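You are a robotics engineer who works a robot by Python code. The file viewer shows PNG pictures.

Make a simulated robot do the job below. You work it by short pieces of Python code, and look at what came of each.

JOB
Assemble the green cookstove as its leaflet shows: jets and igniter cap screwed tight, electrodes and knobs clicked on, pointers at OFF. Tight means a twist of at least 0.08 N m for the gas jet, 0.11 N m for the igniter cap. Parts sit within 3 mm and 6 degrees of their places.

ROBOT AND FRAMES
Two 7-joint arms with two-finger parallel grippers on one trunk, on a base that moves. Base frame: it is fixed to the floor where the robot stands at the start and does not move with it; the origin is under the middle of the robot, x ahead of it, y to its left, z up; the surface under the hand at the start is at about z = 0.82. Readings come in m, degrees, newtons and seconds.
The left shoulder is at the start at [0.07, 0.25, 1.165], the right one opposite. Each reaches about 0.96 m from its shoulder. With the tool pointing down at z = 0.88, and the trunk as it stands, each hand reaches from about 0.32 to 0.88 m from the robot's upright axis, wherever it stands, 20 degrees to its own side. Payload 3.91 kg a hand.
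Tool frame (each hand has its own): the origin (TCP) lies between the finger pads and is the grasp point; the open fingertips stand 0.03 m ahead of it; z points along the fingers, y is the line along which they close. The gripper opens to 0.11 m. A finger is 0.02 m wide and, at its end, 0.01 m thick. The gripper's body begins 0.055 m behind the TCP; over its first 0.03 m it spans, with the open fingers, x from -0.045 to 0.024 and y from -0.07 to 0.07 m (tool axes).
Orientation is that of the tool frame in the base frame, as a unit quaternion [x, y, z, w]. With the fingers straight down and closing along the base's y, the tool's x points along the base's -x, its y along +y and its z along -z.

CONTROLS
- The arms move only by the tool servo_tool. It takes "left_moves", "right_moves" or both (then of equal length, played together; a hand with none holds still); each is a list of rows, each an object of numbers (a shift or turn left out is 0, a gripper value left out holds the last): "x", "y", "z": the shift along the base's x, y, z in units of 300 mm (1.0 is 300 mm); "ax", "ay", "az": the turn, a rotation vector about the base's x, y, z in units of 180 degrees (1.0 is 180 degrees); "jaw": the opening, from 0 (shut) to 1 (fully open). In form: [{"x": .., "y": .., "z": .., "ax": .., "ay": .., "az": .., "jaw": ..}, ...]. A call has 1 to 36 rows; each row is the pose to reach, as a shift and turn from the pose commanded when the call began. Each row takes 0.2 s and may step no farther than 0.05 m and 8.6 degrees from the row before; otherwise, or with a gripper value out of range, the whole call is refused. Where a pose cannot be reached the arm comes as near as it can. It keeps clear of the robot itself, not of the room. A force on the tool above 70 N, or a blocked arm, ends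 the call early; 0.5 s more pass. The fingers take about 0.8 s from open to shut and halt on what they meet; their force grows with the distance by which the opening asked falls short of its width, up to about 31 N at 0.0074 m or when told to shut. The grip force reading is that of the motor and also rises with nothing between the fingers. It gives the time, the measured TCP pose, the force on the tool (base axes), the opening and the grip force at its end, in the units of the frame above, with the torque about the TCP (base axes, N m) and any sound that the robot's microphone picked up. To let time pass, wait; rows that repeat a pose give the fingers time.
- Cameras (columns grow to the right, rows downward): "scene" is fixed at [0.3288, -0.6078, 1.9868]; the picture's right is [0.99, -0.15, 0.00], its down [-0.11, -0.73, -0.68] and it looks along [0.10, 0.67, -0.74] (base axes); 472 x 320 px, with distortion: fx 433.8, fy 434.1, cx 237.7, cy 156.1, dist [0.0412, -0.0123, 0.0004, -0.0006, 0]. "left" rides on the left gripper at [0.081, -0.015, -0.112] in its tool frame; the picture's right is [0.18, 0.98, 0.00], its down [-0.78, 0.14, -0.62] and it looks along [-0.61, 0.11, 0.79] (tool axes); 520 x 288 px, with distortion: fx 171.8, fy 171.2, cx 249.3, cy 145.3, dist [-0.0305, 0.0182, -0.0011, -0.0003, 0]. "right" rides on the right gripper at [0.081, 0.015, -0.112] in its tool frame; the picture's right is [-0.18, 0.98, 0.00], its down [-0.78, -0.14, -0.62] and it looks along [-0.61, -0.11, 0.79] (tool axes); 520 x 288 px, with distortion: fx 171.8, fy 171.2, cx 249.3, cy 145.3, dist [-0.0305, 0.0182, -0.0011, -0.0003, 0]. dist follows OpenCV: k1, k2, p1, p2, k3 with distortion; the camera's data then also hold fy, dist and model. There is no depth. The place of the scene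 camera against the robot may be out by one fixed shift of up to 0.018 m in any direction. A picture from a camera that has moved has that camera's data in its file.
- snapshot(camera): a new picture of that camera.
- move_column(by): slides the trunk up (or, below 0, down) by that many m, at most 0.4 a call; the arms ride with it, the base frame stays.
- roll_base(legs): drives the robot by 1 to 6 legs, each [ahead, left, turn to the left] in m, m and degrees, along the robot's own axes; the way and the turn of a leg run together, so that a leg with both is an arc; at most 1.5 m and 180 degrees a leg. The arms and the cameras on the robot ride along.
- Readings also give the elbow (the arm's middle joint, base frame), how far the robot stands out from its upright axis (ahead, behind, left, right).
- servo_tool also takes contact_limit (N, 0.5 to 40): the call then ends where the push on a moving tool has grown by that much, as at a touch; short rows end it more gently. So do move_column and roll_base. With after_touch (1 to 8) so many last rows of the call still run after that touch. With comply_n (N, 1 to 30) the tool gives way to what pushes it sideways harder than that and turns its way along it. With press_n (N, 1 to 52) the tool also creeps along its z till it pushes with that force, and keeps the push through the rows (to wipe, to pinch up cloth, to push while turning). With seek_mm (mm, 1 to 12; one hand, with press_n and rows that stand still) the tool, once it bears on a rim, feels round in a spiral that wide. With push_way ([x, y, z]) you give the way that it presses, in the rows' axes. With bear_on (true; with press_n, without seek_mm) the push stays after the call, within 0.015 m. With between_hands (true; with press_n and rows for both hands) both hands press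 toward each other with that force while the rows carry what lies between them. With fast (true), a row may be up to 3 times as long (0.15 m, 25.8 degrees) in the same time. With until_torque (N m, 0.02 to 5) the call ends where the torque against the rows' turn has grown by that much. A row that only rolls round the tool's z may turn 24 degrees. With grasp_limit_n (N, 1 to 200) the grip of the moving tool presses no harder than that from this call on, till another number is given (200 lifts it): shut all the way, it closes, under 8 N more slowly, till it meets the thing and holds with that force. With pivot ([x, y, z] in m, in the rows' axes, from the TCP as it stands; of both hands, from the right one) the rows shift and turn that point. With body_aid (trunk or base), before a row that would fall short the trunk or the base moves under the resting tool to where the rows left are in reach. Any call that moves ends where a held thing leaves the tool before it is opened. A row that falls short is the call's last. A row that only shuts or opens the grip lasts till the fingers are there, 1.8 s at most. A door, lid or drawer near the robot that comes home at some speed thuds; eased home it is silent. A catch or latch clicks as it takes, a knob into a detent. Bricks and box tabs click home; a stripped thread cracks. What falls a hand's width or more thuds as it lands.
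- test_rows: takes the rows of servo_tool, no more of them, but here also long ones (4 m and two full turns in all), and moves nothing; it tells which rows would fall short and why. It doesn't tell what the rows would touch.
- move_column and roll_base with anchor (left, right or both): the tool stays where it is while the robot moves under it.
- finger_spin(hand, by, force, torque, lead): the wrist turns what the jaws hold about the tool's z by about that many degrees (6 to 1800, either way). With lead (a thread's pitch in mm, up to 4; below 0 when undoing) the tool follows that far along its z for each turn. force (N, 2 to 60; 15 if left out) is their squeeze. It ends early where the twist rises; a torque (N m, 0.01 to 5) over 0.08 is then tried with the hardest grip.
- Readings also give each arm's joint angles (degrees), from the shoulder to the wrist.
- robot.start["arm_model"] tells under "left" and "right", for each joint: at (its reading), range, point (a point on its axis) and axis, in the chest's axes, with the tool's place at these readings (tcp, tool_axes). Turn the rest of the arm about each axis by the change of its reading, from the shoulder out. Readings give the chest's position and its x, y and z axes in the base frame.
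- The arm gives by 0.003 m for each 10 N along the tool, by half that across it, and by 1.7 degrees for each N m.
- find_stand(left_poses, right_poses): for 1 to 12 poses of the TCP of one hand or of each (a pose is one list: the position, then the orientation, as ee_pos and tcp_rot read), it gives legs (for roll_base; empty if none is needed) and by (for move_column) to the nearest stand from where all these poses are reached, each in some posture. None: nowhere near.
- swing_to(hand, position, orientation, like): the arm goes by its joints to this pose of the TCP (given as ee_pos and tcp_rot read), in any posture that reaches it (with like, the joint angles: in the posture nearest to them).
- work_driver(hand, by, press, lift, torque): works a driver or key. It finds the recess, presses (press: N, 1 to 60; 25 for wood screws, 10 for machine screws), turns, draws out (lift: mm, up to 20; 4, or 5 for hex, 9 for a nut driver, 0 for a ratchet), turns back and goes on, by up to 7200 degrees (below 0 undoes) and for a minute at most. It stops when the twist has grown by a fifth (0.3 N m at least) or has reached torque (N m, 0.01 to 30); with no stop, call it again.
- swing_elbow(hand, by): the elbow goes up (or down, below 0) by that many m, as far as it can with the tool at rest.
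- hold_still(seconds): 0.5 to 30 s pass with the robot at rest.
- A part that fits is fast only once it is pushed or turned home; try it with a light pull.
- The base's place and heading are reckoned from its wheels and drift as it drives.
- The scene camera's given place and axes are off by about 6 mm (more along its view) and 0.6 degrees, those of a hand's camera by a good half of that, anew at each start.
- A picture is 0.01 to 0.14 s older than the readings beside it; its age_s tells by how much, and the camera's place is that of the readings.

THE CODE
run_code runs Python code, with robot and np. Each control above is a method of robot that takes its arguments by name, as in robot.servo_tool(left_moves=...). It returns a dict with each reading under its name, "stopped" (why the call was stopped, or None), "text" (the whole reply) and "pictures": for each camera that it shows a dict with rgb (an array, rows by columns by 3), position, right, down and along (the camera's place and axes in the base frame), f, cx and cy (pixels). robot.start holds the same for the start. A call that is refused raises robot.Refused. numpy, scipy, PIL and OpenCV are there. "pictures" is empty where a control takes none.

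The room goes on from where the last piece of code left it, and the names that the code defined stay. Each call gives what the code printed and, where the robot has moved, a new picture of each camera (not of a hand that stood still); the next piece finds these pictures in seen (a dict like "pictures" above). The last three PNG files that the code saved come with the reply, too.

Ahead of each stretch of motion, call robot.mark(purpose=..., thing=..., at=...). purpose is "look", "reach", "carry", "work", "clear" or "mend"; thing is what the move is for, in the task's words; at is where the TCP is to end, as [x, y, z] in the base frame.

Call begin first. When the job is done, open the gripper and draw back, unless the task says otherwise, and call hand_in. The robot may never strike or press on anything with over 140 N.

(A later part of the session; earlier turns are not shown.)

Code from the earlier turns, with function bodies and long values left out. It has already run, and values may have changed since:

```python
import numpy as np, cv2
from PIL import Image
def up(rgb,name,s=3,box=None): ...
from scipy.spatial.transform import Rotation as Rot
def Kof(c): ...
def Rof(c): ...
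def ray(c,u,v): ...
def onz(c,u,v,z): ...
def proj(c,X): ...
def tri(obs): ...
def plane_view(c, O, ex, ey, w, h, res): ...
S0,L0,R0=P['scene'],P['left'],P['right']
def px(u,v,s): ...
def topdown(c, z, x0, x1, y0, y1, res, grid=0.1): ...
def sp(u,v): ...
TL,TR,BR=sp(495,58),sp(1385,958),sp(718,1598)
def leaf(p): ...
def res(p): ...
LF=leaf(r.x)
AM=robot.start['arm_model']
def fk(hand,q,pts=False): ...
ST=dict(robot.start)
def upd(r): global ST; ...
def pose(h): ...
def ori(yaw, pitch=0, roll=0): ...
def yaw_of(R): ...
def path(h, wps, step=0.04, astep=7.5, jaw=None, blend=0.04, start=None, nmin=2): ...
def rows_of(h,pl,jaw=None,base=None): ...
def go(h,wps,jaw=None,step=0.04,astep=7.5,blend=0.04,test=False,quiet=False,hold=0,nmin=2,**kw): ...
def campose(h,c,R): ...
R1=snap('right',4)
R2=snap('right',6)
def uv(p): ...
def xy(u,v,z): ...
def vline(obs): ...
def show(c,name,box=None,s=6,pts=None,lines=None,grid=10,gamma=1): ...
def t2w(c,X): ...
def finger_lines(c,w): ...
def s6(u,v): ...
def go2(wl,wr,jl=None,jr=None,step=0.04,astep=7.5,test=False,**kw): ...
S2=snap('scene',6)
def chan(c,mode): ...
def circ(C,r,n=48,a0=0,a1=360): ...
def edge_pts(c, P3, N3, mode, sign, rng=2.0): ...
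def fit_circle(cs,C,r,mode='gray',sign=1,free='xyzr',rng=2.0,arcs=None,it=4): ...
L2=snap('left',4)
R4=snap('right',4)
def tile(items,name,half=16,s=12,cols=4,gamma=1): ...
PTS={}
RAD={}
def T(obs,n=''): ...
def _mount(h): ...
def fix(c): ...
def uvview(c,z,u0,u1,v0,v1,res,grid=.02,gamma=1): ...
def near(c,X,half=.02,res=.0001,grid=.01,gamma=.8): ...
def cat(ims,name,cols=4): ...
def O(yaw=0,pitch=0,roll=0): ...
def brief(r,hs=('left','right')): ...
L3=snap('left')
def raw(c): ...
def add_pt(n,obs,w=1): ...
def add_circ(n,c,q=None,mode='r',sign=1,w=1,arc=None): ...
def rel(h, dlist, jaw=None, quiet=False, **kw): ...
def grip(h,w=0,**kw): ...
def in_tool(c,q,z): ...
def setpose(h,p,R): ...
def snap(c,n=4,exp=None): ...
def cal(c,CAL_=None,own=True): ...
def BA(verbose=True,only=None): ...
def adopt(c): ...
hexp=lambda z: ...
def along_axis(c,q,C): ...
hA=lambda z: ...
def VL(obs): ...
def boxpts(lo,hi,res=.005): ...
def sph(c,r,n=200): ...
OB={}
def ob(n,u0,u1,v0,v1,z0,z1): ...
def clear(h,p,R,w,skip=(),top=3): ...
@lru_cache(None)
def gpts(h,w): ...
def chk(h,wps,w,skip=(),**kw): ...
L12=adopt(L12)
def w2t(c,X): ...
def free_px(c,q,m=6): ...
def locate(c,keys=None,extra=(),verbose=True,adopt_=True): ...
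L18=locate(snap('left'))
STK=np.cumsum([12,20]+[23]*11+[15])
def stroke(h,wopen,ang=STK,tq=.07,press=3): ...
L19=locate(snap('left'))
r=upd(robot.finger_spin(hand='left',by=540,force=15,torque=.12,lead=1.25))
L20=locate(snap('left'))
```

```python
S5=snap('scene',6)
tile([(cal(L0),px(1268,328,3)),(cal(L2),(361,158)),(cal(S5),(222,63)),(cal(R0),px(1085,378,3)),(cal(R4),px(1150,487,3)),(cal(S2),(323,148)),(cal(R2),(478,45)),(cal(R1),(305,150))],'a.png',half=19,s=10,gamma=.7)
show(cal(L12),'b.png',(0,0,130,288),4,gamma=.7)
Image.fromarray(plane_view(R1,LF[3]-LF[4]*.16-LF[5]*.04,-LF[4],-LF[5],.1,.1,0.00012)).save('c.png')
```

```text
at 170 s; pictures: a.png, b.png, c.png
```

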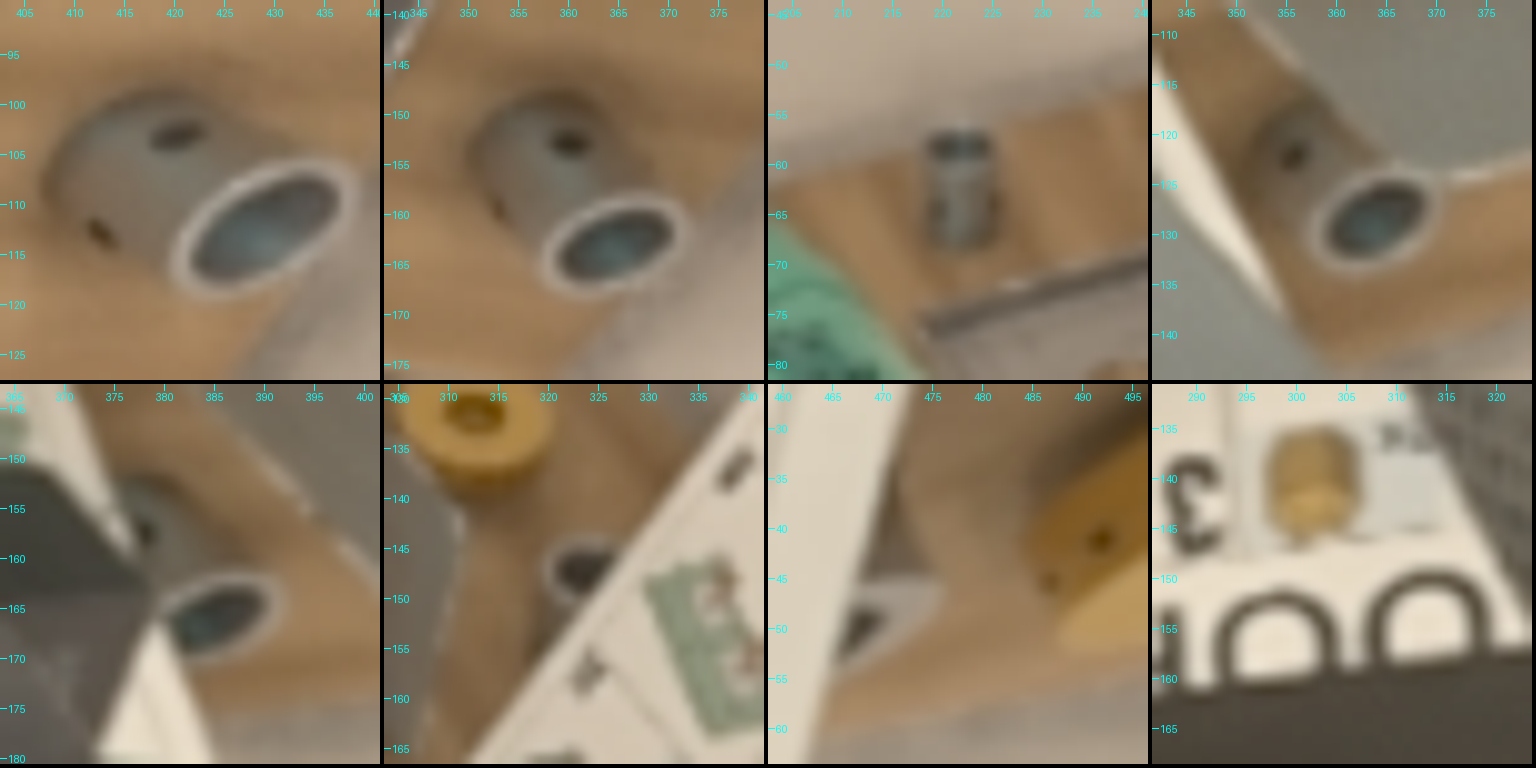

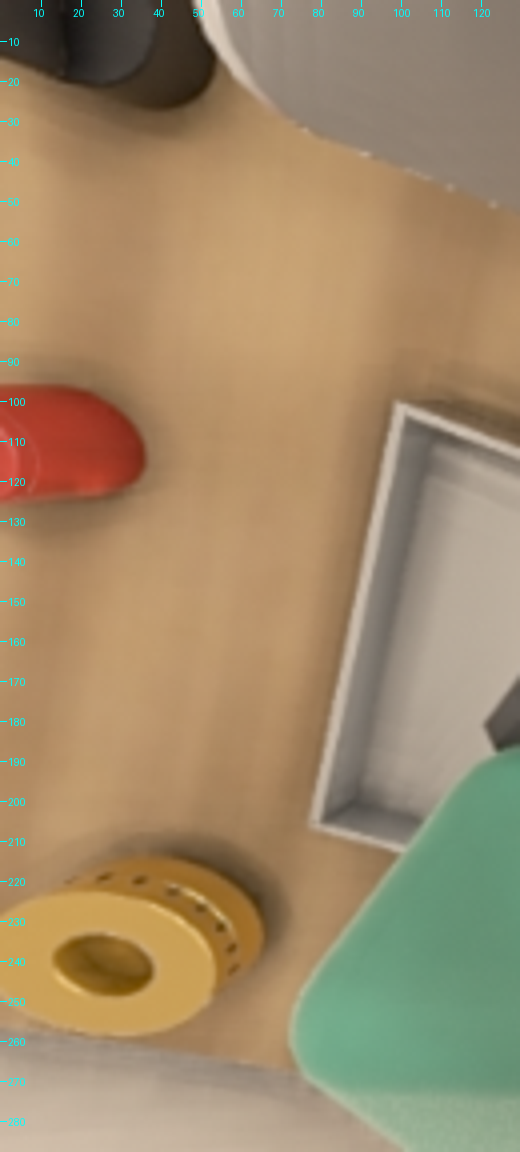

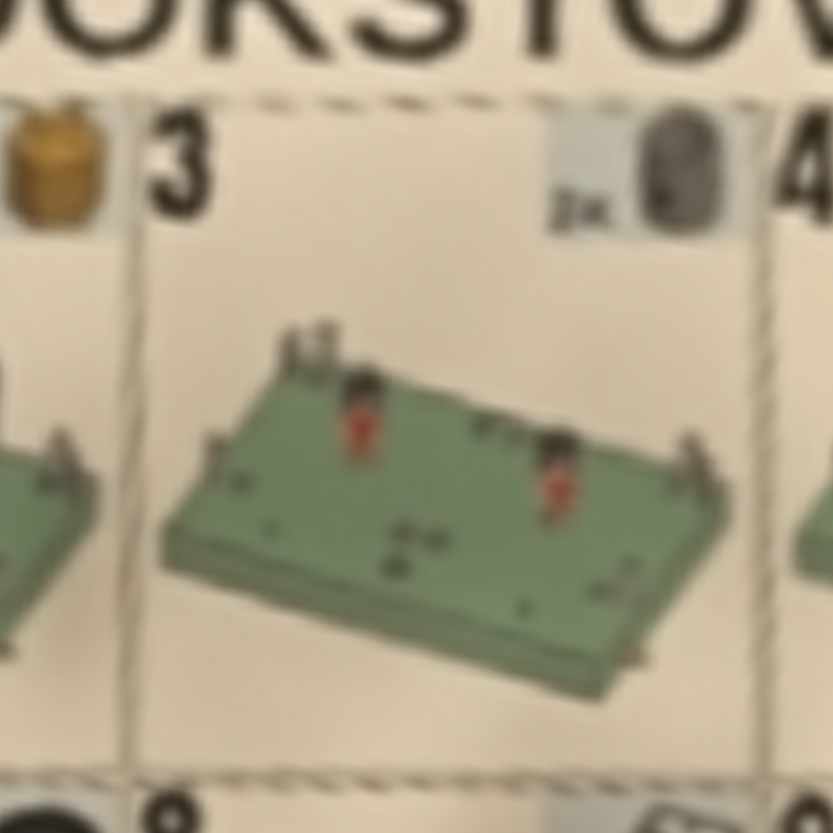

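```python
BA(False)
X=T([(L0,(428.7,112.3)),(L2,(364.4,163)),(S5,(221.7,58))],'tubeA top')
p,e=fit_circle([cal(L0),cal(L2)],X,.0135,'gray',-1);print(uv(p[:3]),p[3],e);tubeA=p[:3]
X=T([(R0,(364,128.6)),(R4,(385,166.3)),(S2,(323.3,147.3))],'tubeB top');tubeB=X
def hole_ang(c,q,C,r=.017):
    o,d=ray(cal(c),*q);a=d[:2]@d[:2];b=2*d[:2]@(o[:2]-C[:2]);cc=(o[:2]-C[:2])@(o[:2]-C[:2])-r*r;t=(-b-np.sqrt(max(b*b-4*a*cc,0)))/2/a;X=o+t*d;w=uv(X-C);return np.degrees(np.arctan2(w[1],w[0])).round(0),X[2].round(4)
print(hole_ang(L0,(420.3,103),tubeA),hole_ang(L0,(412.6,113),tubeA),hole_ang(L2,(360.2,152.8),tubeA),hole_ang(R0,(355.9,122),tubeB),hole_ang(R4,(378,157.5),tubeB))
T([(R0,px(1008,309,3)),(R4,px(1101,402,3)),(S2,s6(1072,800))],'leaflet BL')
T([(R1,(424,152)),(R2,(424,231)),(S2,TL)],'leaflet TL')
T([(S2,s6(1098,551)),(R0,px(1197,350,3))],'head B')
T([(S2,s6(712,95)),(L0,px(1196,447,3)),(L12,(25.5,240.5))],'head A')
T([(S2,s6(992,408)),(R0,px(1395,292,3))],'cap B')
T([(S2,s6(862,190)),(L12,(-2,114))],'red cap top')
T([(S2,s6(941,288)),(L0,(299.8,168))],'knob B mark')
T([(S2,s6(445,172)),(L0,px(1320,211,3)),(L2,(377.8,129.5)),(L3,(249,159.3))],'knob A mark')
topdown(cal(S5),.815,.55,.95,.25,1.1,.0006).save('a.png')
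```

```text
tubeA top [0.7379 0.7787 0.8727] [0.001, 0.0015, 0.0022]
[0.7449 0.7896 0.8622] 0.013439691528460414 0.15
tubeB top [0.861  0.1513 0.8649] [0.001, 0.0019, 0.0015]
(np.float64(-148.0), np.float64(0.8402)) (np.float64(-43.0), np.float64(0.8381)) (np.float64(-148.0), np.float64(0.8402)) (np.float64(-145.0), np.float64(0.844)) (np.float64(-141.0), np.float64(0.8425))
leaflet BL [0.7762 0.1041 0.8212] [0.0003, 0.0011, 0.0013]
leaflet TL [0.9234 0.0987 1.0827] [0.0009, 0.0015, 0.0016]
head B [0.8791 0.2522 0.845 ] [0.0007, 0.0007]
head A [0.8737 0.7938 0.8386] [0.0019, 0.0012, 0.0029]
cap B [0.8823 0.3913 0.8504] [0.0001, 0.0001]
red cap top [0.9152 0.6381 0.8415] [0.0035, 0.0035]
knob B mark [0.912  0.5138 0.8499] [0.0006, 0.0006]
knob A mark [0.6539 0.7737 0.8481] [0.0032, 0.0018, 0.0018, 0.0013]
at 170 s; pictures: a.png
```

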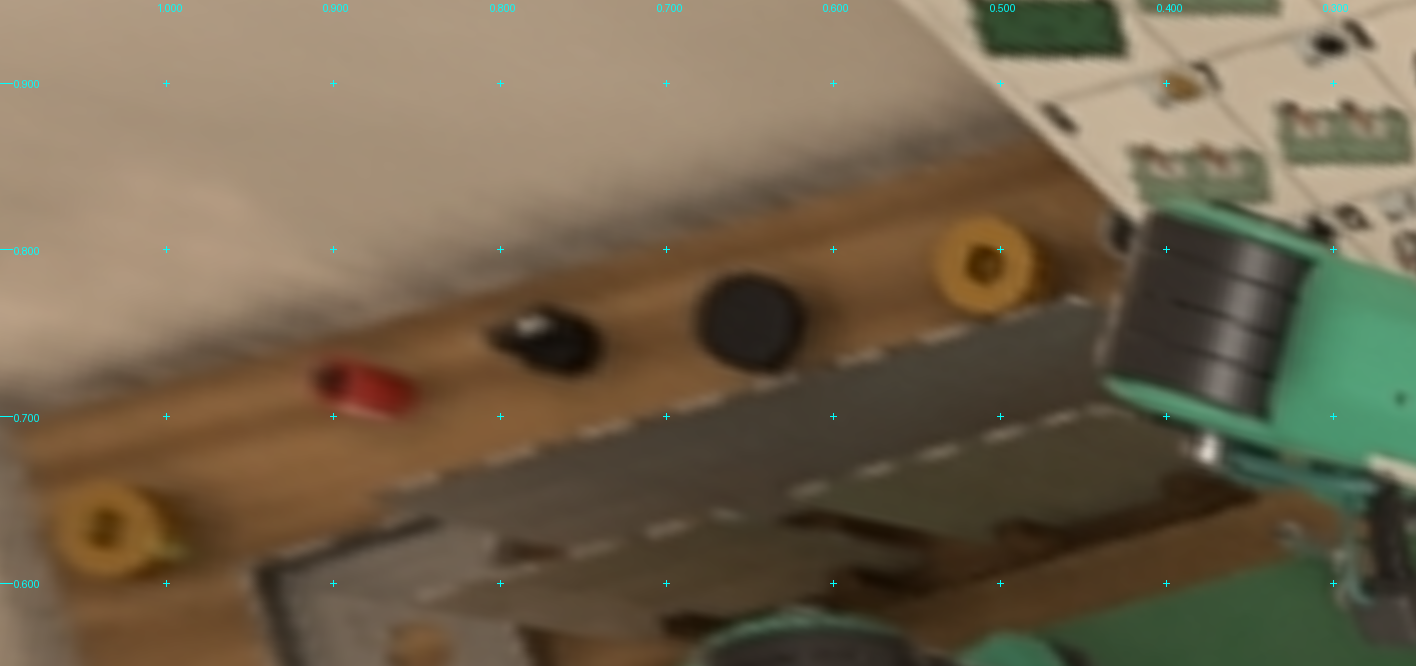

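```python
for i,z in enumerate(np.arange(.82,1.10,.02)): ob('leaf%d'%i,.776+(z-.821)*.562-.003,.96,-.32,.106,.8,z+.02)
ob('wallB',.955,1.2,-.4,1,0,2)
ob('headB',.85,.912,.224,.286,.8,.843);ob('capB',.862,.93,.365,.435,.8,.83);ob('knobB',.89,.93,.495,.535,.8,.852);ob('red',.893,.925,.615,.65,.8,.856)
ob('headA',.842,.904,.763,.825,.8,.843);ob('knobA',.63,.67,.755,.795,.8,.852);ob('capA',.569,.63,.605,.666,.8,.827)
ob('tubeA',.725,.761,.768,.804,.8,.866);ob('tubeB',.843,.879,.133,.169,.8,.866)
ob('trayB',.60,.755,-.205,-.055,.8,.83);ob('grateB',.352,.545,-.30,-.10,.8,.903)
def shoulder(h):
    A=np.array(ST['chest axes']).T;return np.array(ST['chest position'])+A@np.array(AM[h]['point'][1])
def sdist(h,p,R,dz=0): return np.linalg.norm(p-R.apply([0,0,.19])-shoulder(h)-[0,0,dz])
def search(h,C,zt,w,yaws,pitches,skip=(),n=8,dmax=.745,dz=0,rolls=(0,)):
    out=[]
    for yaw in yaws:
        for pitch in pitches:
          for ro in rolls:
            R=O(yaw,pitch,ro);p=C-R.apply([0,0,zt]);d=sdist(h,p,R,dz)
            if d>dmax: continue
            c=clear(h,p,R,w,skip);out.append((c[0][0],yaw,pitch,ro,round(d,3),c))
    for x in sorted(out,key=lambda x:-x[0])[:n]:print(x)
print(uv(shoulder('left')),uv(shoulder('right')))
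search('left',xy(.861,.151,.855),.02,.05,range(-100,1,10),(0,5,10,15,20,25),('tubeB',),dmax=.755)
print();search('left',xy(.743,.786,.855),.02,.05,range(-30,100,15),(0,10,15,20),('tubeA',),n=12)
```

```text
[0.1665 0.3799 1.2455] [ 0.1673 -0.1201  1.2439]
(0.0142, -100, 20, 0, np.float64(0.75), [(0.0142, 'tips', 'rack'), (0.0153, 'rail', 'back'), (0.0173, 'body', 'back')])
(0.0142, -100, 25, 0, np.float64(0.751), [(0.0142, 'tips', 'rack'), (0.0165, 'rail', 'back'), (0.0186, 'body', 'back')])
(0.0141, -100, 15, 0, np.float64(0.749), [(0.0141, 'rail', 'back'), (0.0143, 'tips', 'rack'), (0.0159, 'body', 'back')])
(0.014, -90, 15, 0, np.float64(0.74), [(0.014, 'rail', 'back'), (0.015, 'body', 'back'), (0.016, 'tips', 'rack')])
(0.014, -90, 20, 0, np.float64(0.738), [(0.014, 'rail', 'back'), (0.015, 'body', 'back'), (0.016, 'tips', 'rack')])
(0.014, -90, 25, 0, np.float64(0.736), [(0.014, 'rail', 'back'), (0.015, 'body', 'back'), (0.016, 'tips', 'rack')])
(0.0137, -90, 10, 0, np.float64(0.744), [(0.0137, 'box', 'leaf10'), (0.0137, 'box', 'leaf5'), (0.0137, 'box', 'leaf6')])
(0.009, -100, 10, 0, np.float64(0.75), [(0.009, 'box', 'leaf10'), (0.009, 'box', 'leaf5'), (0.009, 'box', 'leaf6')])

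(0.0345, 90, 10, 0, np.float64(0.709), [(0.0345, 'fing', 'knobA'), (0.038, 'tips', 'knobA'), (0.0447, 'tips', 'trayA')])
(0.0341, 90, 15, 0, np.float64(0.701), [(0.0341, 'fing', 'knobA'), (0.038, 'tips', 'knobA'), (0.0458, 'tips', 'trayA')])
(0.0337, 90, 20, 0, np.float64(0.694), [(0.0337, 'fing', 'knobA'), (0.038, 'tips', 'knobA'), (0.0465, 'tips', 'trayA')])
(0.0327, 75, 10, 0, np.float64(0.702), [(0.0327, 'fing', 'knobA'), (0.0362, 'tips', 'trayA'), (0.0367, 'tips', 'knobA')])
(0.0321, 75, 15, 0, np.float64(0.69), [(0.0321, 'fing', 'knobA'), (0.0366, 'tips', 'knobA'), (0.0372, 'tips', 'trayA')])
(0.0315, 75, 20, 0, np.float64(0.68), [(0.0315, 'fing', 'knobA'), (0.0366, 'tips', 'knobA'), (0.0382, 'tips', 'trayA')])
(0.0307, 60, 20, 0, np.float64(0.669), [(0.0307, 'tips', 'trayA'), (0.032, 'fing', 'knobA'), (0.0372, 'fing', 'trayA')])
(0.0297, 60, 15, 0, np.float64(0.683), [(0.0297, 'tips', 'trayA'), (0.0328, 'fing', 'knobA'), (0.0376, 'tips', 'knobA')])
(0.0289, 60, 10, 0, np.float64(0.697), [(0.0289, 'tips', 'trayA'), (0.0336, 'fing', 'knobA'), (0.0369, 'box', 'wallL')])
(0.0246, 45, 20, 0, np.float64(0.663), [(0.0246, 'tips', 'trayA'), (0.0346, 'fing', 'trayA'), (0.0367, 'fing', 'knobA')])
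(0.0239, 45, 15, 0, np.float64(0.678), [(0.0239, 'tips', 'trayA'), (0.0359, 'fing', 'trayA'), (0.0377, 'fing', 'knobA')])
(0.0234, 45, 10, 0, np.float64(0.694), [(0.0234, 'tips', 'trayA'), (0.0339, 'rail', 'wallL'), (0.0357, 'box', 'wallL')])
at 170 s; pictures: none, as the robot has not moved
```

```python
Rg=O(-90,18);zg=Rg.apply([0,0,1]);pg=xy(.861,.151,.853)-zg*.022;print(uv(pg))
wps=[(xy(.535,.16,.975),O(-75)),(xy(.66,.17,1.025),O(-82,8)),(xy(.861,.165,1.025),Rg),(pg+[0,0,.085],Rg)]
chk('left',wps,.052,blend=.05);go('left',wps,test=True)
robot.mark(purpose='reach',thing='burner tube',at=pg.tolist())
r=go('left',wps,blend=.05,jaw=.052)
L21=snap('left')
show(L21,'l.png',s=3,grid=20,pts=[tubeB],gamma=.8)
```

```text
[0.861  0.1578 0.8739]
13 rows; min clearance [(0.025, 'fing', 'back', 12), (0.0279, 'box', 'leaf10', 11), (0.0311, 'tips', 'stove', 0)]
13 every row is in reach
t 173.1 stopped: None
left uvz [0.861  0.1584 0.9583] yaw -90.3 z [ 0.001 -0.313 -0.95 ] F [-0.8  0.   0.6] T [0.03 0.02 0.02] w 0.0521 0.0 
   q [72.1, 8.3, -67.1, 49.1, 78.1, -81.8, -54.5] elb [0.549 0.426 1.132] out 0.374
  > left joints allow a turn about the tool's z of: [110.0, -230.0]
at 173 s; pictures: scene, left, l.png
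```

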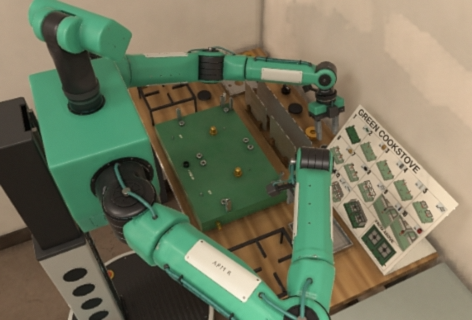

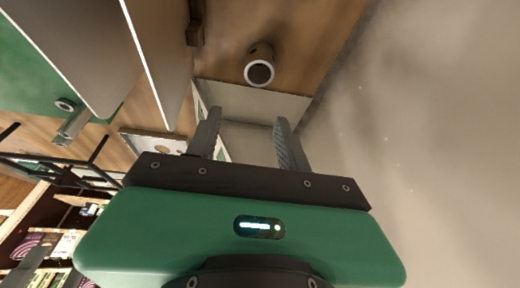

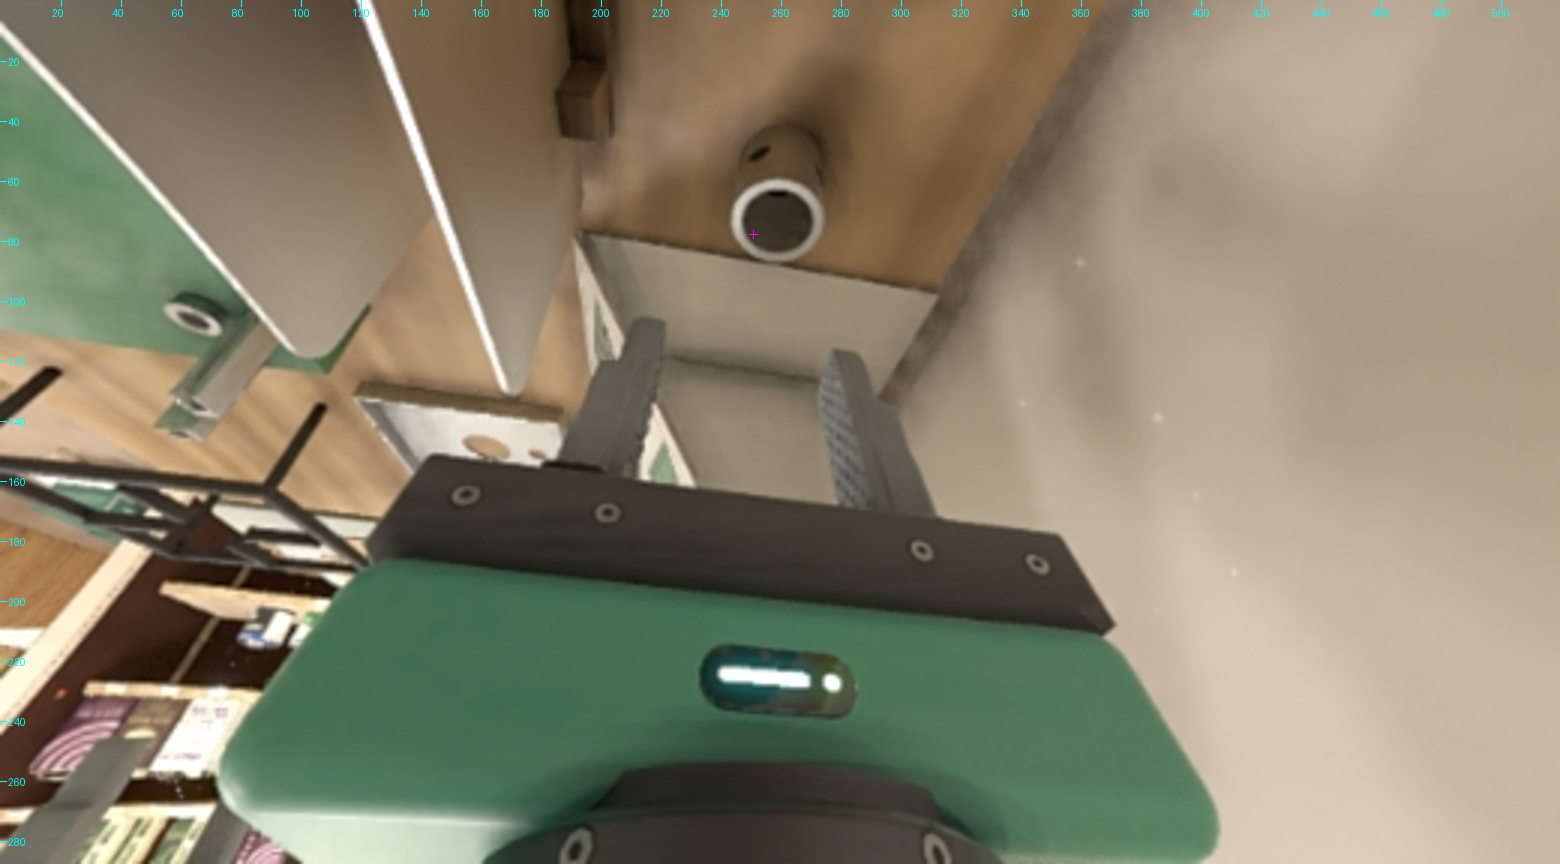

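```python
L21=locate(L21,['s4'])
def fit_cyl(c,q,ztop,r,mode='gray',sign=1,**kw):
    p,e=fit_circle([cal(c)],onz(cal(c),*q,ztop),r,mode,sign,'xyr',**kw);return p,e
for z in (.855,.86,.865):
    p,e=fit_cyl(L21,(258.8,73),z,.017);pi,ei=fit_cyl(L21,(258.8,73),z,.013,sign=-1);print(z,uv(p[:3]),p[3],e,pi[3])
X=T([(R0,(364,128.6)),(R4,(385,166.3)),(S2,(323.3,147.3)),(L21,(258.8,72.8))],'tubeB top')
p,e=fit_cyl(L21,(258.8,73),.86,.017);tubeB=p[:3]
show(L21,'l.png',(230,30,290,95),16,lines=[circ(tubeB,p[3],40,0,359.9),circ(tubeB*[1,1,0]+[0,0,.8145],p[3],40,0,359.9)],gamma=.7)
print(hole_ang(L21,(252.8,50.6),tubeB))
for q in [(122,3),(145,62),(165,120)]: print('back top',uv(onz(L21,*q,.946)))
for q in [(10,20),(85,108)]: print('side top',uv(onz(L21,*q,.944)))
for q in [(193,77),(313,97),(330,65),(368,5)]: print('table',uv(onz(L21,*q,.8145)))
```

```text
located ['s4'] shift mm [-0.3  0.2  0.1] res 0.06
0.855 [0.8699 0.152  0.855 ] 0.018274179285395983 0.1 0.014289180449574435
0.86 [0.8693 0.1553 0.86  ] 0.01778127916619253 0.09 0.013905181163006628
0.865 [0.8687 0.1585 0.865 ] 0.017296123071089114 0.09 0.01352049034678558
tubeB top [0.8676 0.156  0.8582] [0.001, 0.0012, 0.0037, 0.0018]
(np.float64(127.0), np.float64(0.8365))
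back top [0.7898 0.2342 0.946 ]
back top [0.7905 0.2056 0.946 ]
back top [0.7899 0.1526 0.946 ]
side top [0.7283 0.2129 0.944 ]
side top [0.7242 0.1506 0.944 ]
table [0.7778 0.1011 0.8145]
table [0.9707 0.1026 0.8145]
table [0.9676 0.159  0.8145]
table [0.9698 0.2268 0.8145]
at 173 s; pictures: l.png
```

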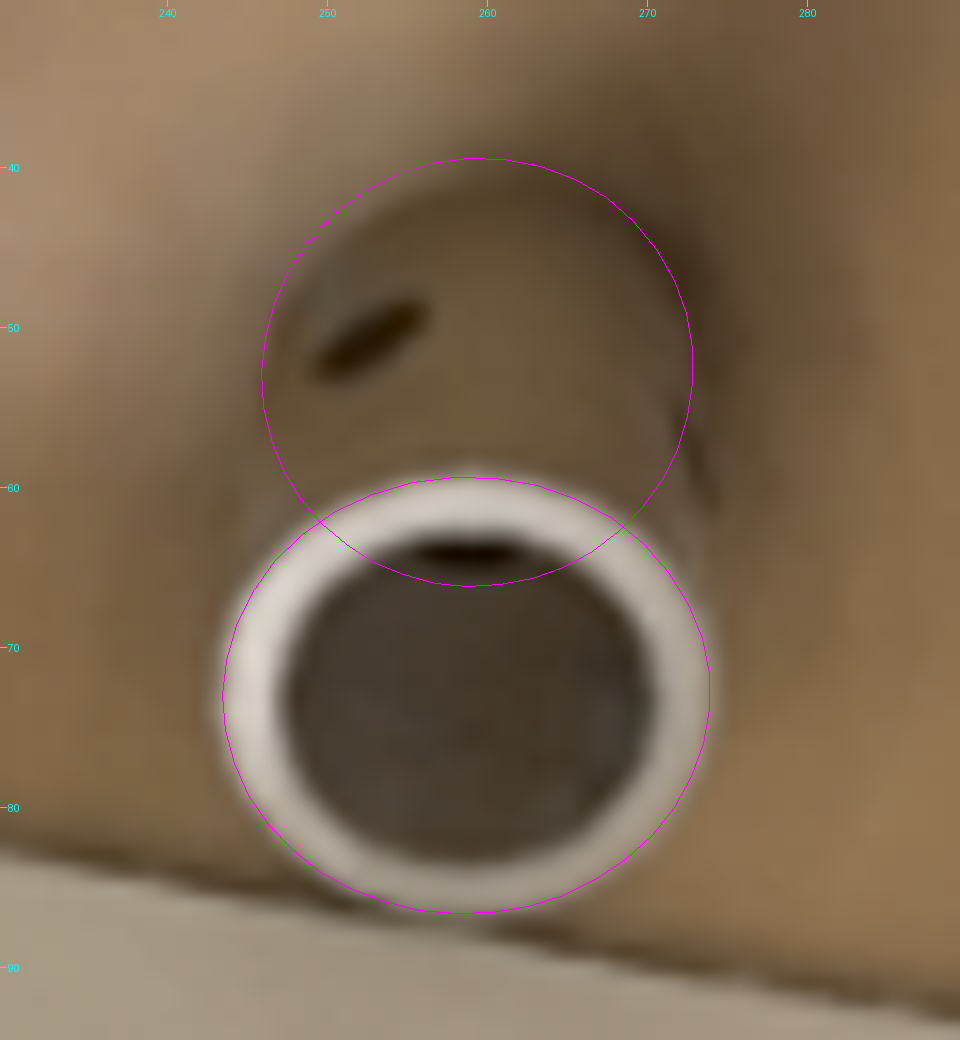

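```python
ob('wallB',.965,1.2,-.4,1,0,2)
p,e=fit_cyl(L21,(258.8,73),.8563,.018);tubeB=p[:3];print(uv(tubeB),p[3])
pg=tubeB*[1,1,0]+[0,0,.845]-zg*.022
chk('left',[(pg+[0,0,.05],Rg),(pg,Rg)],.052,skip=('tubeB',))
r=go('left',[(pg+[0,0,.05],Rg),(pg,Rg)],step=.025)
r=grip('left',0,grasp_limit_n=15)
L22=snap('left')
p,e=fit_cyl(L22,proj(L22,tubeB)[0],.8563,.014,sign=-1,rng=3);print(uv(p[:3]),p[3],e)
show(L22,'l.png',(200,75,300,165),10,lines=[circ(p[:3],p[3],40,0,359.9)],gamma=.7)
```

```text
[0.8697 0.1528 0.8563] 0.0181479510250691
4 rows; min clearance [(0.0203, 'fing', 'rack', 3), (0.0227, 'rail', 'back', 2), (0.0232, 'rail', 'back', 1)]
t 175.1 stopped: None
left uvz [0.8684 0.1578 0.8661] yaw -89.6 z [ 0.005 -0.312 -0.95 ] F [ 0.2  0.4 -0.2] T [-0.01  0.04  0.06] w 0.0521 0.1 
   q [68.0, 3.5, -69.1, 36.6, 77.7, -74.1, -62.3] elb [0.537 0.392 1.101] out 0.338
  > left joints allow a turn about the tool's z of: [110.0, -240.0]
t 176.4 stopped: None
left uvz [0.8682 0.1578 0.866 ] yaw -89.7 z [-0.002 -0.307 -0.952] F [-0.3 -0.4  0.4] T [-0.03 -0.01  0.02] w 0.0352 15.2 
   q [68.1, 3.3, -69.1, 36.3, 77.6, -74.3, -62.3] elb [0.541 0.389 1.104] out 0.337
  > left joints allow a turn about the tool's z of: [110.0, -240.0]
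[0.8694 0.1497 0.8563] 0.01435059618908395 0.11
at 176 s; pictures: scene, left, l.png
```

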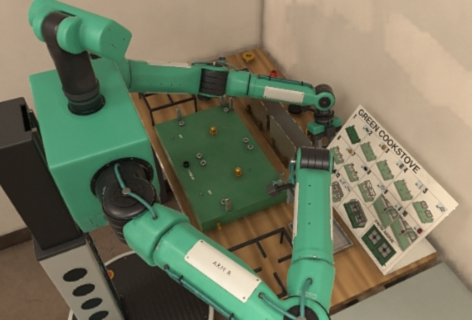

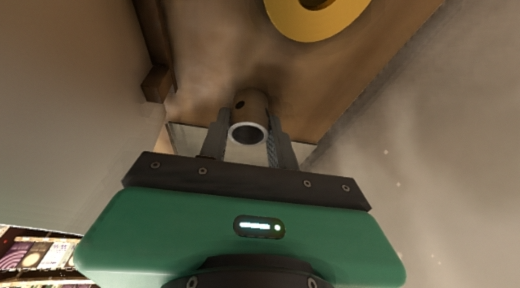

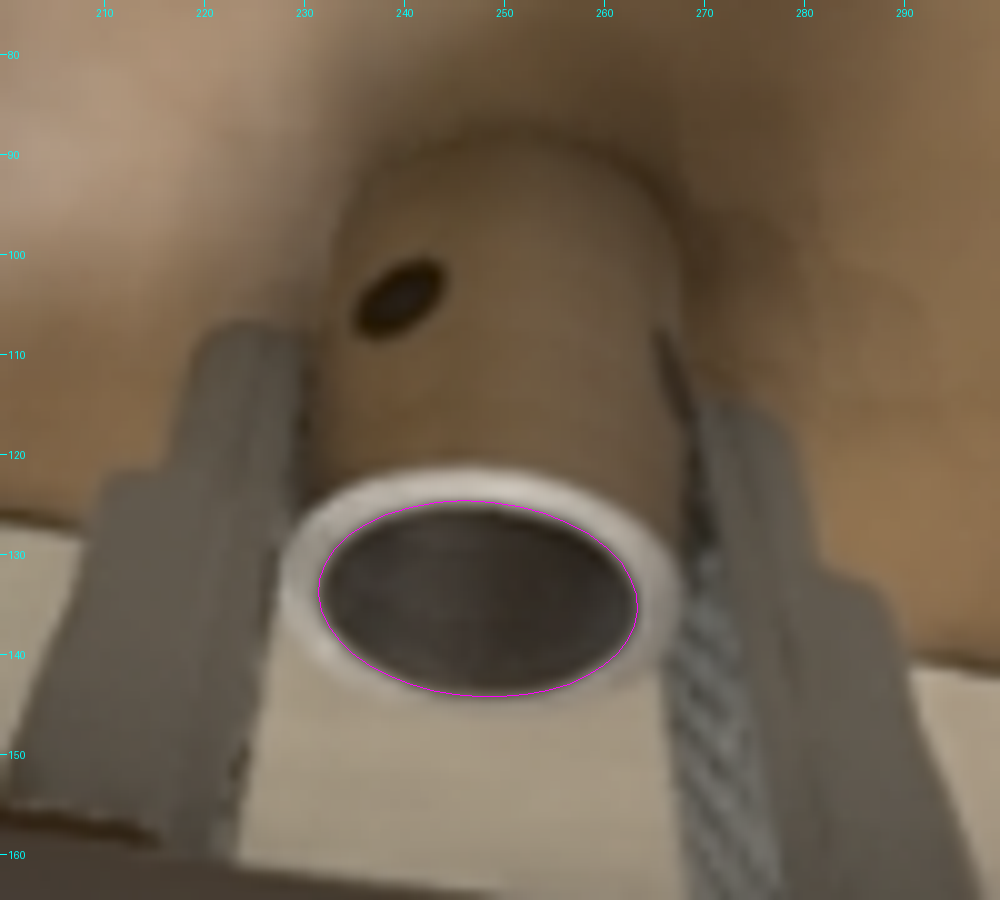

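```python
pb,e=fit_circle([L22],xy(.8694,.152,.8145),.018,'gray',1,'xy',arcs=[(35,145)]);print('foot',uv(pb[:3]),e)
pb,e=fit_circle([L22],xy(.8694,.152,.8145),.018,'gray',1,'xy',arcs=[(35+15,145+15)],rng=2);print('foot',uv(pb[:3]),e)
pt,e=fit_circle([L22],xy(.8694,.152,.858),.018,'gray',1,'xyz',arcs=[(15,195)]);print('top',uv(pt[:3]),e)
po,e=fit_circle([L21],tubeB,.018,'gray',1,'xyz');print('top21',uv(po[:3]),e)
print(uv(onz(L22,251,87.5,.8145)),uv(L22['tcp'][0]))
ph,e=fit_circle([L22],xy(.882,.255,.839),.029,'rb',1,'xyr',arcs=[(200,350)],rng=8);print('headB',uv(ph[:3]),ph[3],e)
C=xy(.8694,.1525,0)
show(L22,'l.png',(200,75,300,165),10,lines=[circ(C+[0,0,.8145],.018,40,0,359.9),circ(C+[0,0,.8585],.018,40,0,359.9)],gamma=.7)
print(hole_ang(L22,(239.5,104.5),C,.018))
```

```text
foot [0.8701 0.1499 0.8145] 0.3
foot [0.8704 0.1499 0.8145] 0.26
top [0.8693 0.1509 0.8571] 0.11
top21 [0.8696 0.1538 0.8577] 0.1
[0.8669 0.1694 0.8145] [0.8691 0.158  0.8667]
headB [0.8857 0.2554 0.839 ] 0.0282104760050268 0.07
(np.float64(128.0), np.float64(0.8371))
at 176 s; pictures: l.png
```

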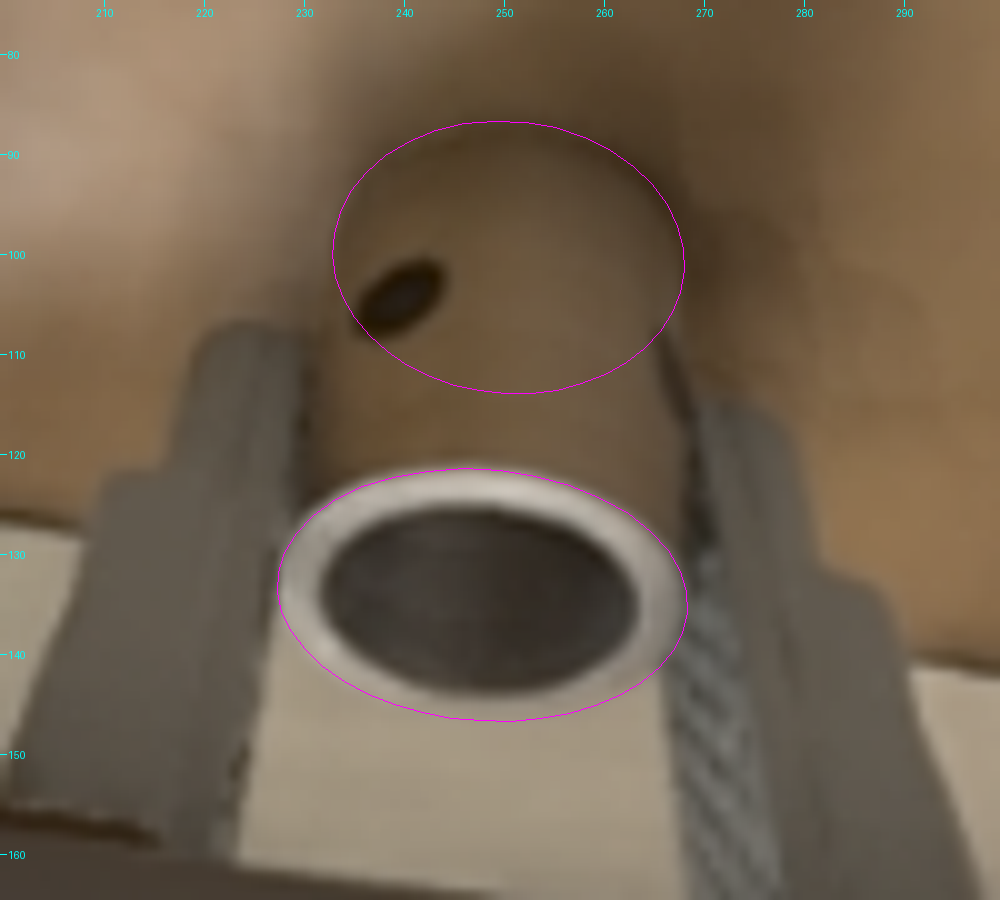

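```python
ft=w2t(L22,xy(.8696,.151,.8148));print(ft)
Rp=Rot.from_euler('z',52,degrees=True)*L22['tcp'][1]
STOP=.8752
pp=PTS['bR']*[1,1,0]+[0,0,STOP]-Rp.apply(ft);p0=pose('left')[0]
wps=[(p0+[0,0,.165],pose('left')[1]),(xy(.64,.165,1.035),O(-55,18)),(pp+[0,0,.085],Rp),(pp+[0,0,.04],Rp)]
pl=chk('left',wps,.035,skip=('tubeB',),blend=.03);print([uv(p+R.apply(ft)).round(3).tolist() for p,R in pl])
robot.mark(purpose='carry',thing='burner tube',at=pp.tolist())
r=go('left',wps,blend=.03)
L23=locate(snap('left'));print(uv(t2w(L23,ft)))
show(L23,'l.png',(200,65,300,155),10,lines=[circ(PTS['bR'],.013,40,0,359.9),circ(t2w(L23,ft),.018,40,0,359.9)],gamma=.7)
```

```text
[0.0093 0.0006 0.0516]
15 rows; min clearance [(0.022, 'rail', 'back', 0), (0.026, 'box', 'leaf8', 1), (0.0261, 'box', 'leaf10', 2)]
[[0.87, 0.151, 0.837], [0.87, 0.151, 0.876], [0.87, 0.151, 0.916], [0.869, 0.151, 0.955], [0.853, 0.152, 0.978], [0.816, 0.153, 0.981], [0.777, 0.154, 0.981], [0.738, 0.156, 0.982], [0.699, 0.157, 0.982], [0.66, 0.159, 0.982], [0.622, 0.16, 0.978], [0.583, 0.16, 0.971], [0.546, 0.16, 0.962], [0.533, 0.16, 0.933], [0.533, 0.16, 0.915]]
t 179.9 stopped: None
left uvz [0.5272 0.1659 0.9662] yaw -37.8 z [ 0.243 -0.189 -0.951] F [-0.6  0.8 -0.2] T [-0.    0.02 -0.03] w 0.035 15.0 
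   q [58.0, 29.0, -75.1, 128.2, 52.0, -94.3, 51.8] elb [0.472 0.561 1.059] out 0.501
  > left joints allow a turn about the tool's z of: [270.0, -140.0]
located ['s2', 's3'] shift mm [-1.2  0.5 -1.1] res 0.18
[0.5326 0.1625 0.9128]
at 180 s; pictures: scene, left, l.png
```

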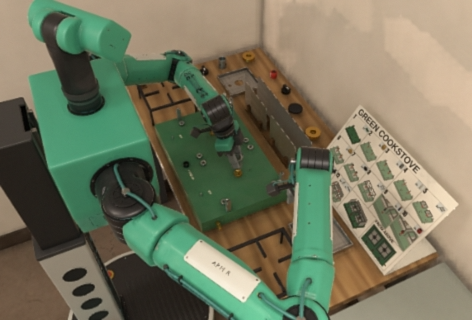

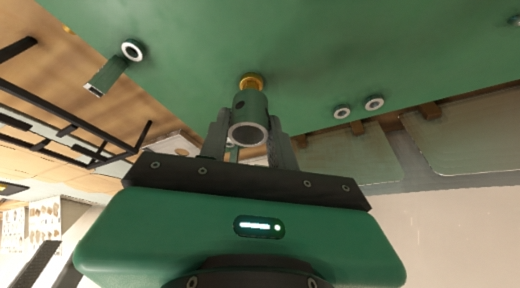

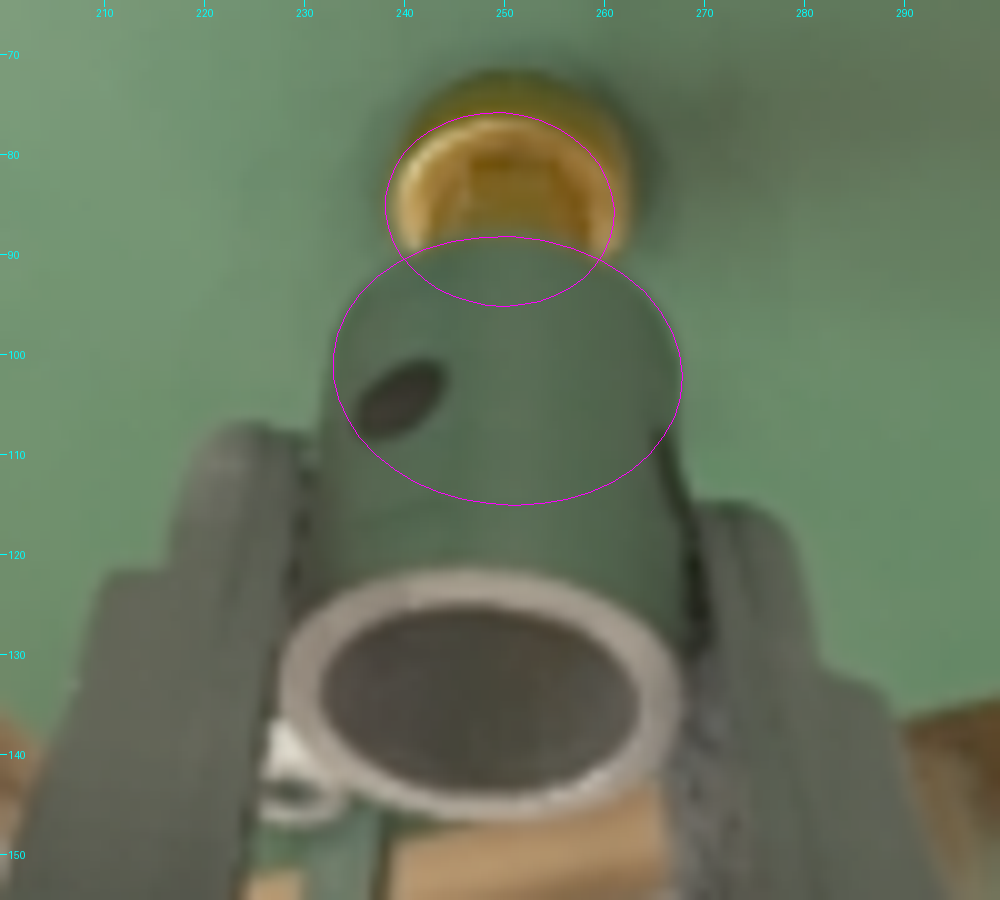

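```python
RAD['bR']=RAD['bL']=.0127
print(add_circ('bR',L23,None,'r',1,arc=(60,220),w=.7),add_circ('s8',L23,None,'gray',1))
L23=locate(L23,[]);print(uv(t2w(L23,ft)))
pp=PTS['bR']*[1,1,0]+[0,0,STOP]-Rp.apply(ft)
r=go('left',[(pp+[0,0,.03],Rp),(pp+[0,0,.014],Rp)],step=.012,quiet=True)
L24=locate(snap('left'));print(uv(t2w(L24,ft)))
show(L24,'l.png',(200,65,300,155),10,lines=[circ(PTS['bR'],.013,40,0,359.9),circ(t2w(L24,ft),.018,40,0,359.9)],gamma=.7)
```

```text
(array([250.5856,  86.1816]), 0.28) (array([131.7494,  52.0193]), 0.4)
located [] shift mm [-2.8  0.2  0.1] res 0.15
[0.531  0.1622 0.914 ]
located ['s2', 's3', 's8'] shift mm [-2.  -0.1 -0.8] res 0.09
[0.5328 0.1584 0.8902]
at 181 s; pictures: scene, left, l.png
```

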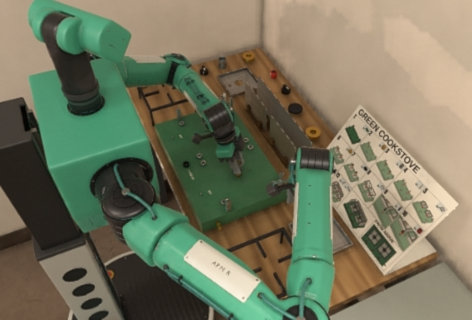

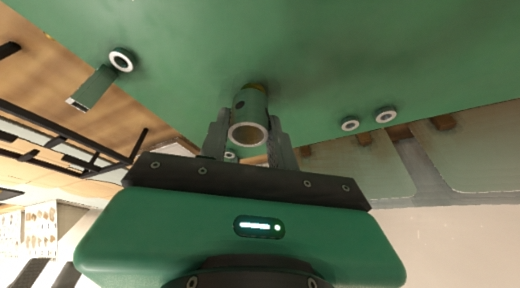

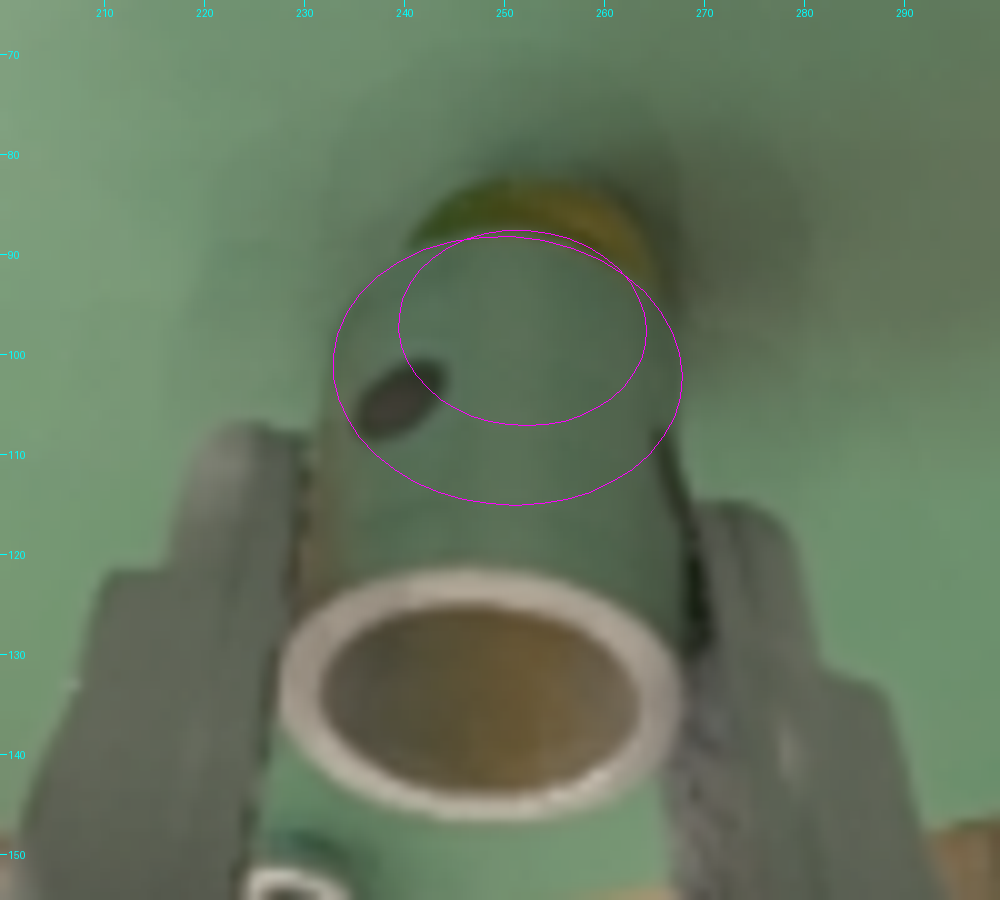

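```python
r=rel('left',[(0,.001,-.003*i) for i in range(1,8)],contact_limit=4)
L25=locate(snap('left'));print(uv(t2w(L25,ft)))
show(L25,'l.png',(200,65,300,155),10,lines=[circ(PTS['bR'],.013,40,0,359.9),circ(t2w(L25,ft),.018,40,0,359.9)],gamma=.7)
```

```text
t 182.9 stopped: stopped in row 7 (left hand): the force on the tool changed by as much as was asked; the commanded pose now lies on the row's line, as far along as the tool got
left uvz [0.5287 0.1619 0.9269] yaw -37.4 z [ 0.252 -0.185 -0.95 ] F [ 2.5  0.  -0.3] T [-0.06 -0.06  0.02] w 0.035 15.1 
   q [55.2, 29.4, -78.8, 125.8, 46.5, -90.3, 51.4] elb [0.458 0.563 1.046] out 0.5
  > left joints allow a turn about the tool's z of: [280.0, -160.0]
  > stopped in row 7 (left hand): the force on the tool changed by as much as was asked; the commanded pose now lies on the row's line, as far along as the tool got
located ['s2', 's3', 's8'] shift mm [-2.3  1.2 -1.1] res 0.15
[0.5335 0.1591 0.874 ]
at 183 s; pictures: scene, left, l.png
```

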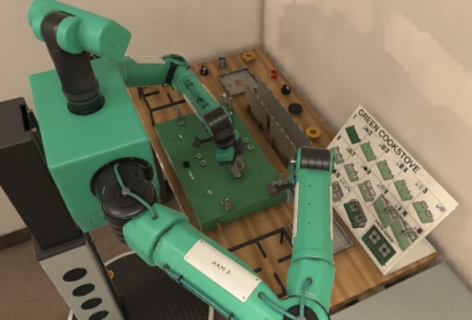

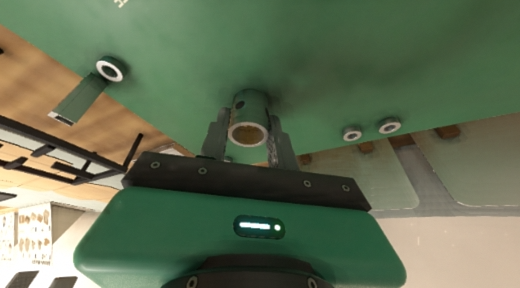

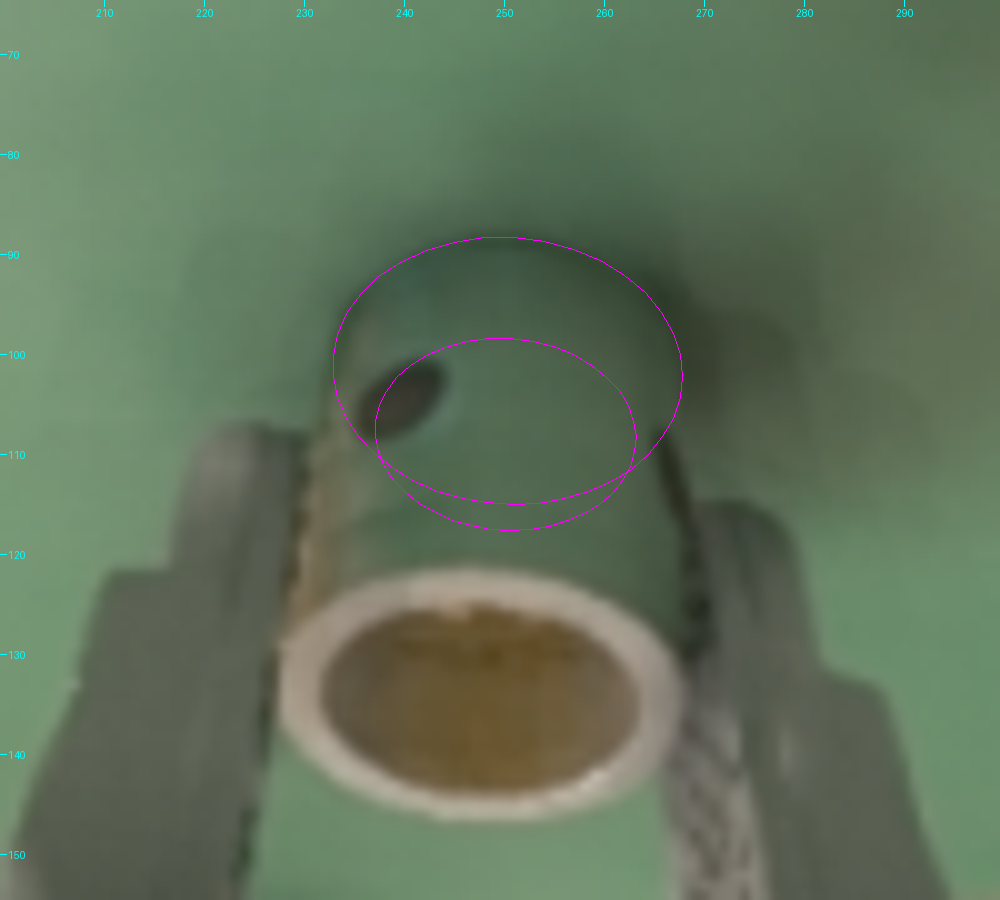

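```python
del OB['tubeB'];ob('tubeR',.514,.552,.141,.178,.8,.918)
tubeA=xy(.748,.794,.857);ob('tubeA',.73,.766,.776,.812,.8,.858)
Rg=O(55,15);zg=Rg.apply([0,0,1]);pg=tubeA*[1,1,0]+[0,0,.845]-zg*.022
robot.mark(purpose='clear',thing='burner tube',at=(pose('left')[0]+[0,0,.06]).tolist())
r=grip('left',.054,quiet=True)
p0,R0p=pose('left')
wps=[(p0+[0,0,.065],R0p),(xy(.6,.52,1.01),O(15,16)),(xy(.735,.78,.985),Rg),(pg+[0,0,.065],Rg)]
chk('left',wps,.054,skip=('tubeR',),blend=.05);go('left',wps,test=True)
robot.mark(purpose='reach',thing='burner tube',at=pg.tolist())
r=go('left',wps,blend=.05,step=.045)
L26=snap('left')
show(L26,'l.png',s=3,grid=20,pts=[tubeA],gamma=.8)
```

```text
21 rows; min clearance [(0.0345, 'box', 'wallL', 20), (0.0372, 'tips', 'stove', 0), (0.0375, 'box', 'wallL', 19)]
21 every row is in reach
t 189.1 stopped: None
left uvz [0.7441 0.7891 0.9311] yaw 54.5 z [ 0.147  0.216 -0.965] F [-1.1 -0.3  0.9] T [ 0.01 -0.01  0.02] w 0.0541 0.1 
   q [56.9, 61.4, -56.9, 65.4, 62.0, -78.2, 56.2] elb [0.343 0.728 1.142] out 0.694
  > left joints allow a turn about the tool's z of: [230.0, -120.0]
at 189 s; pictures: scene, left, l.png
```

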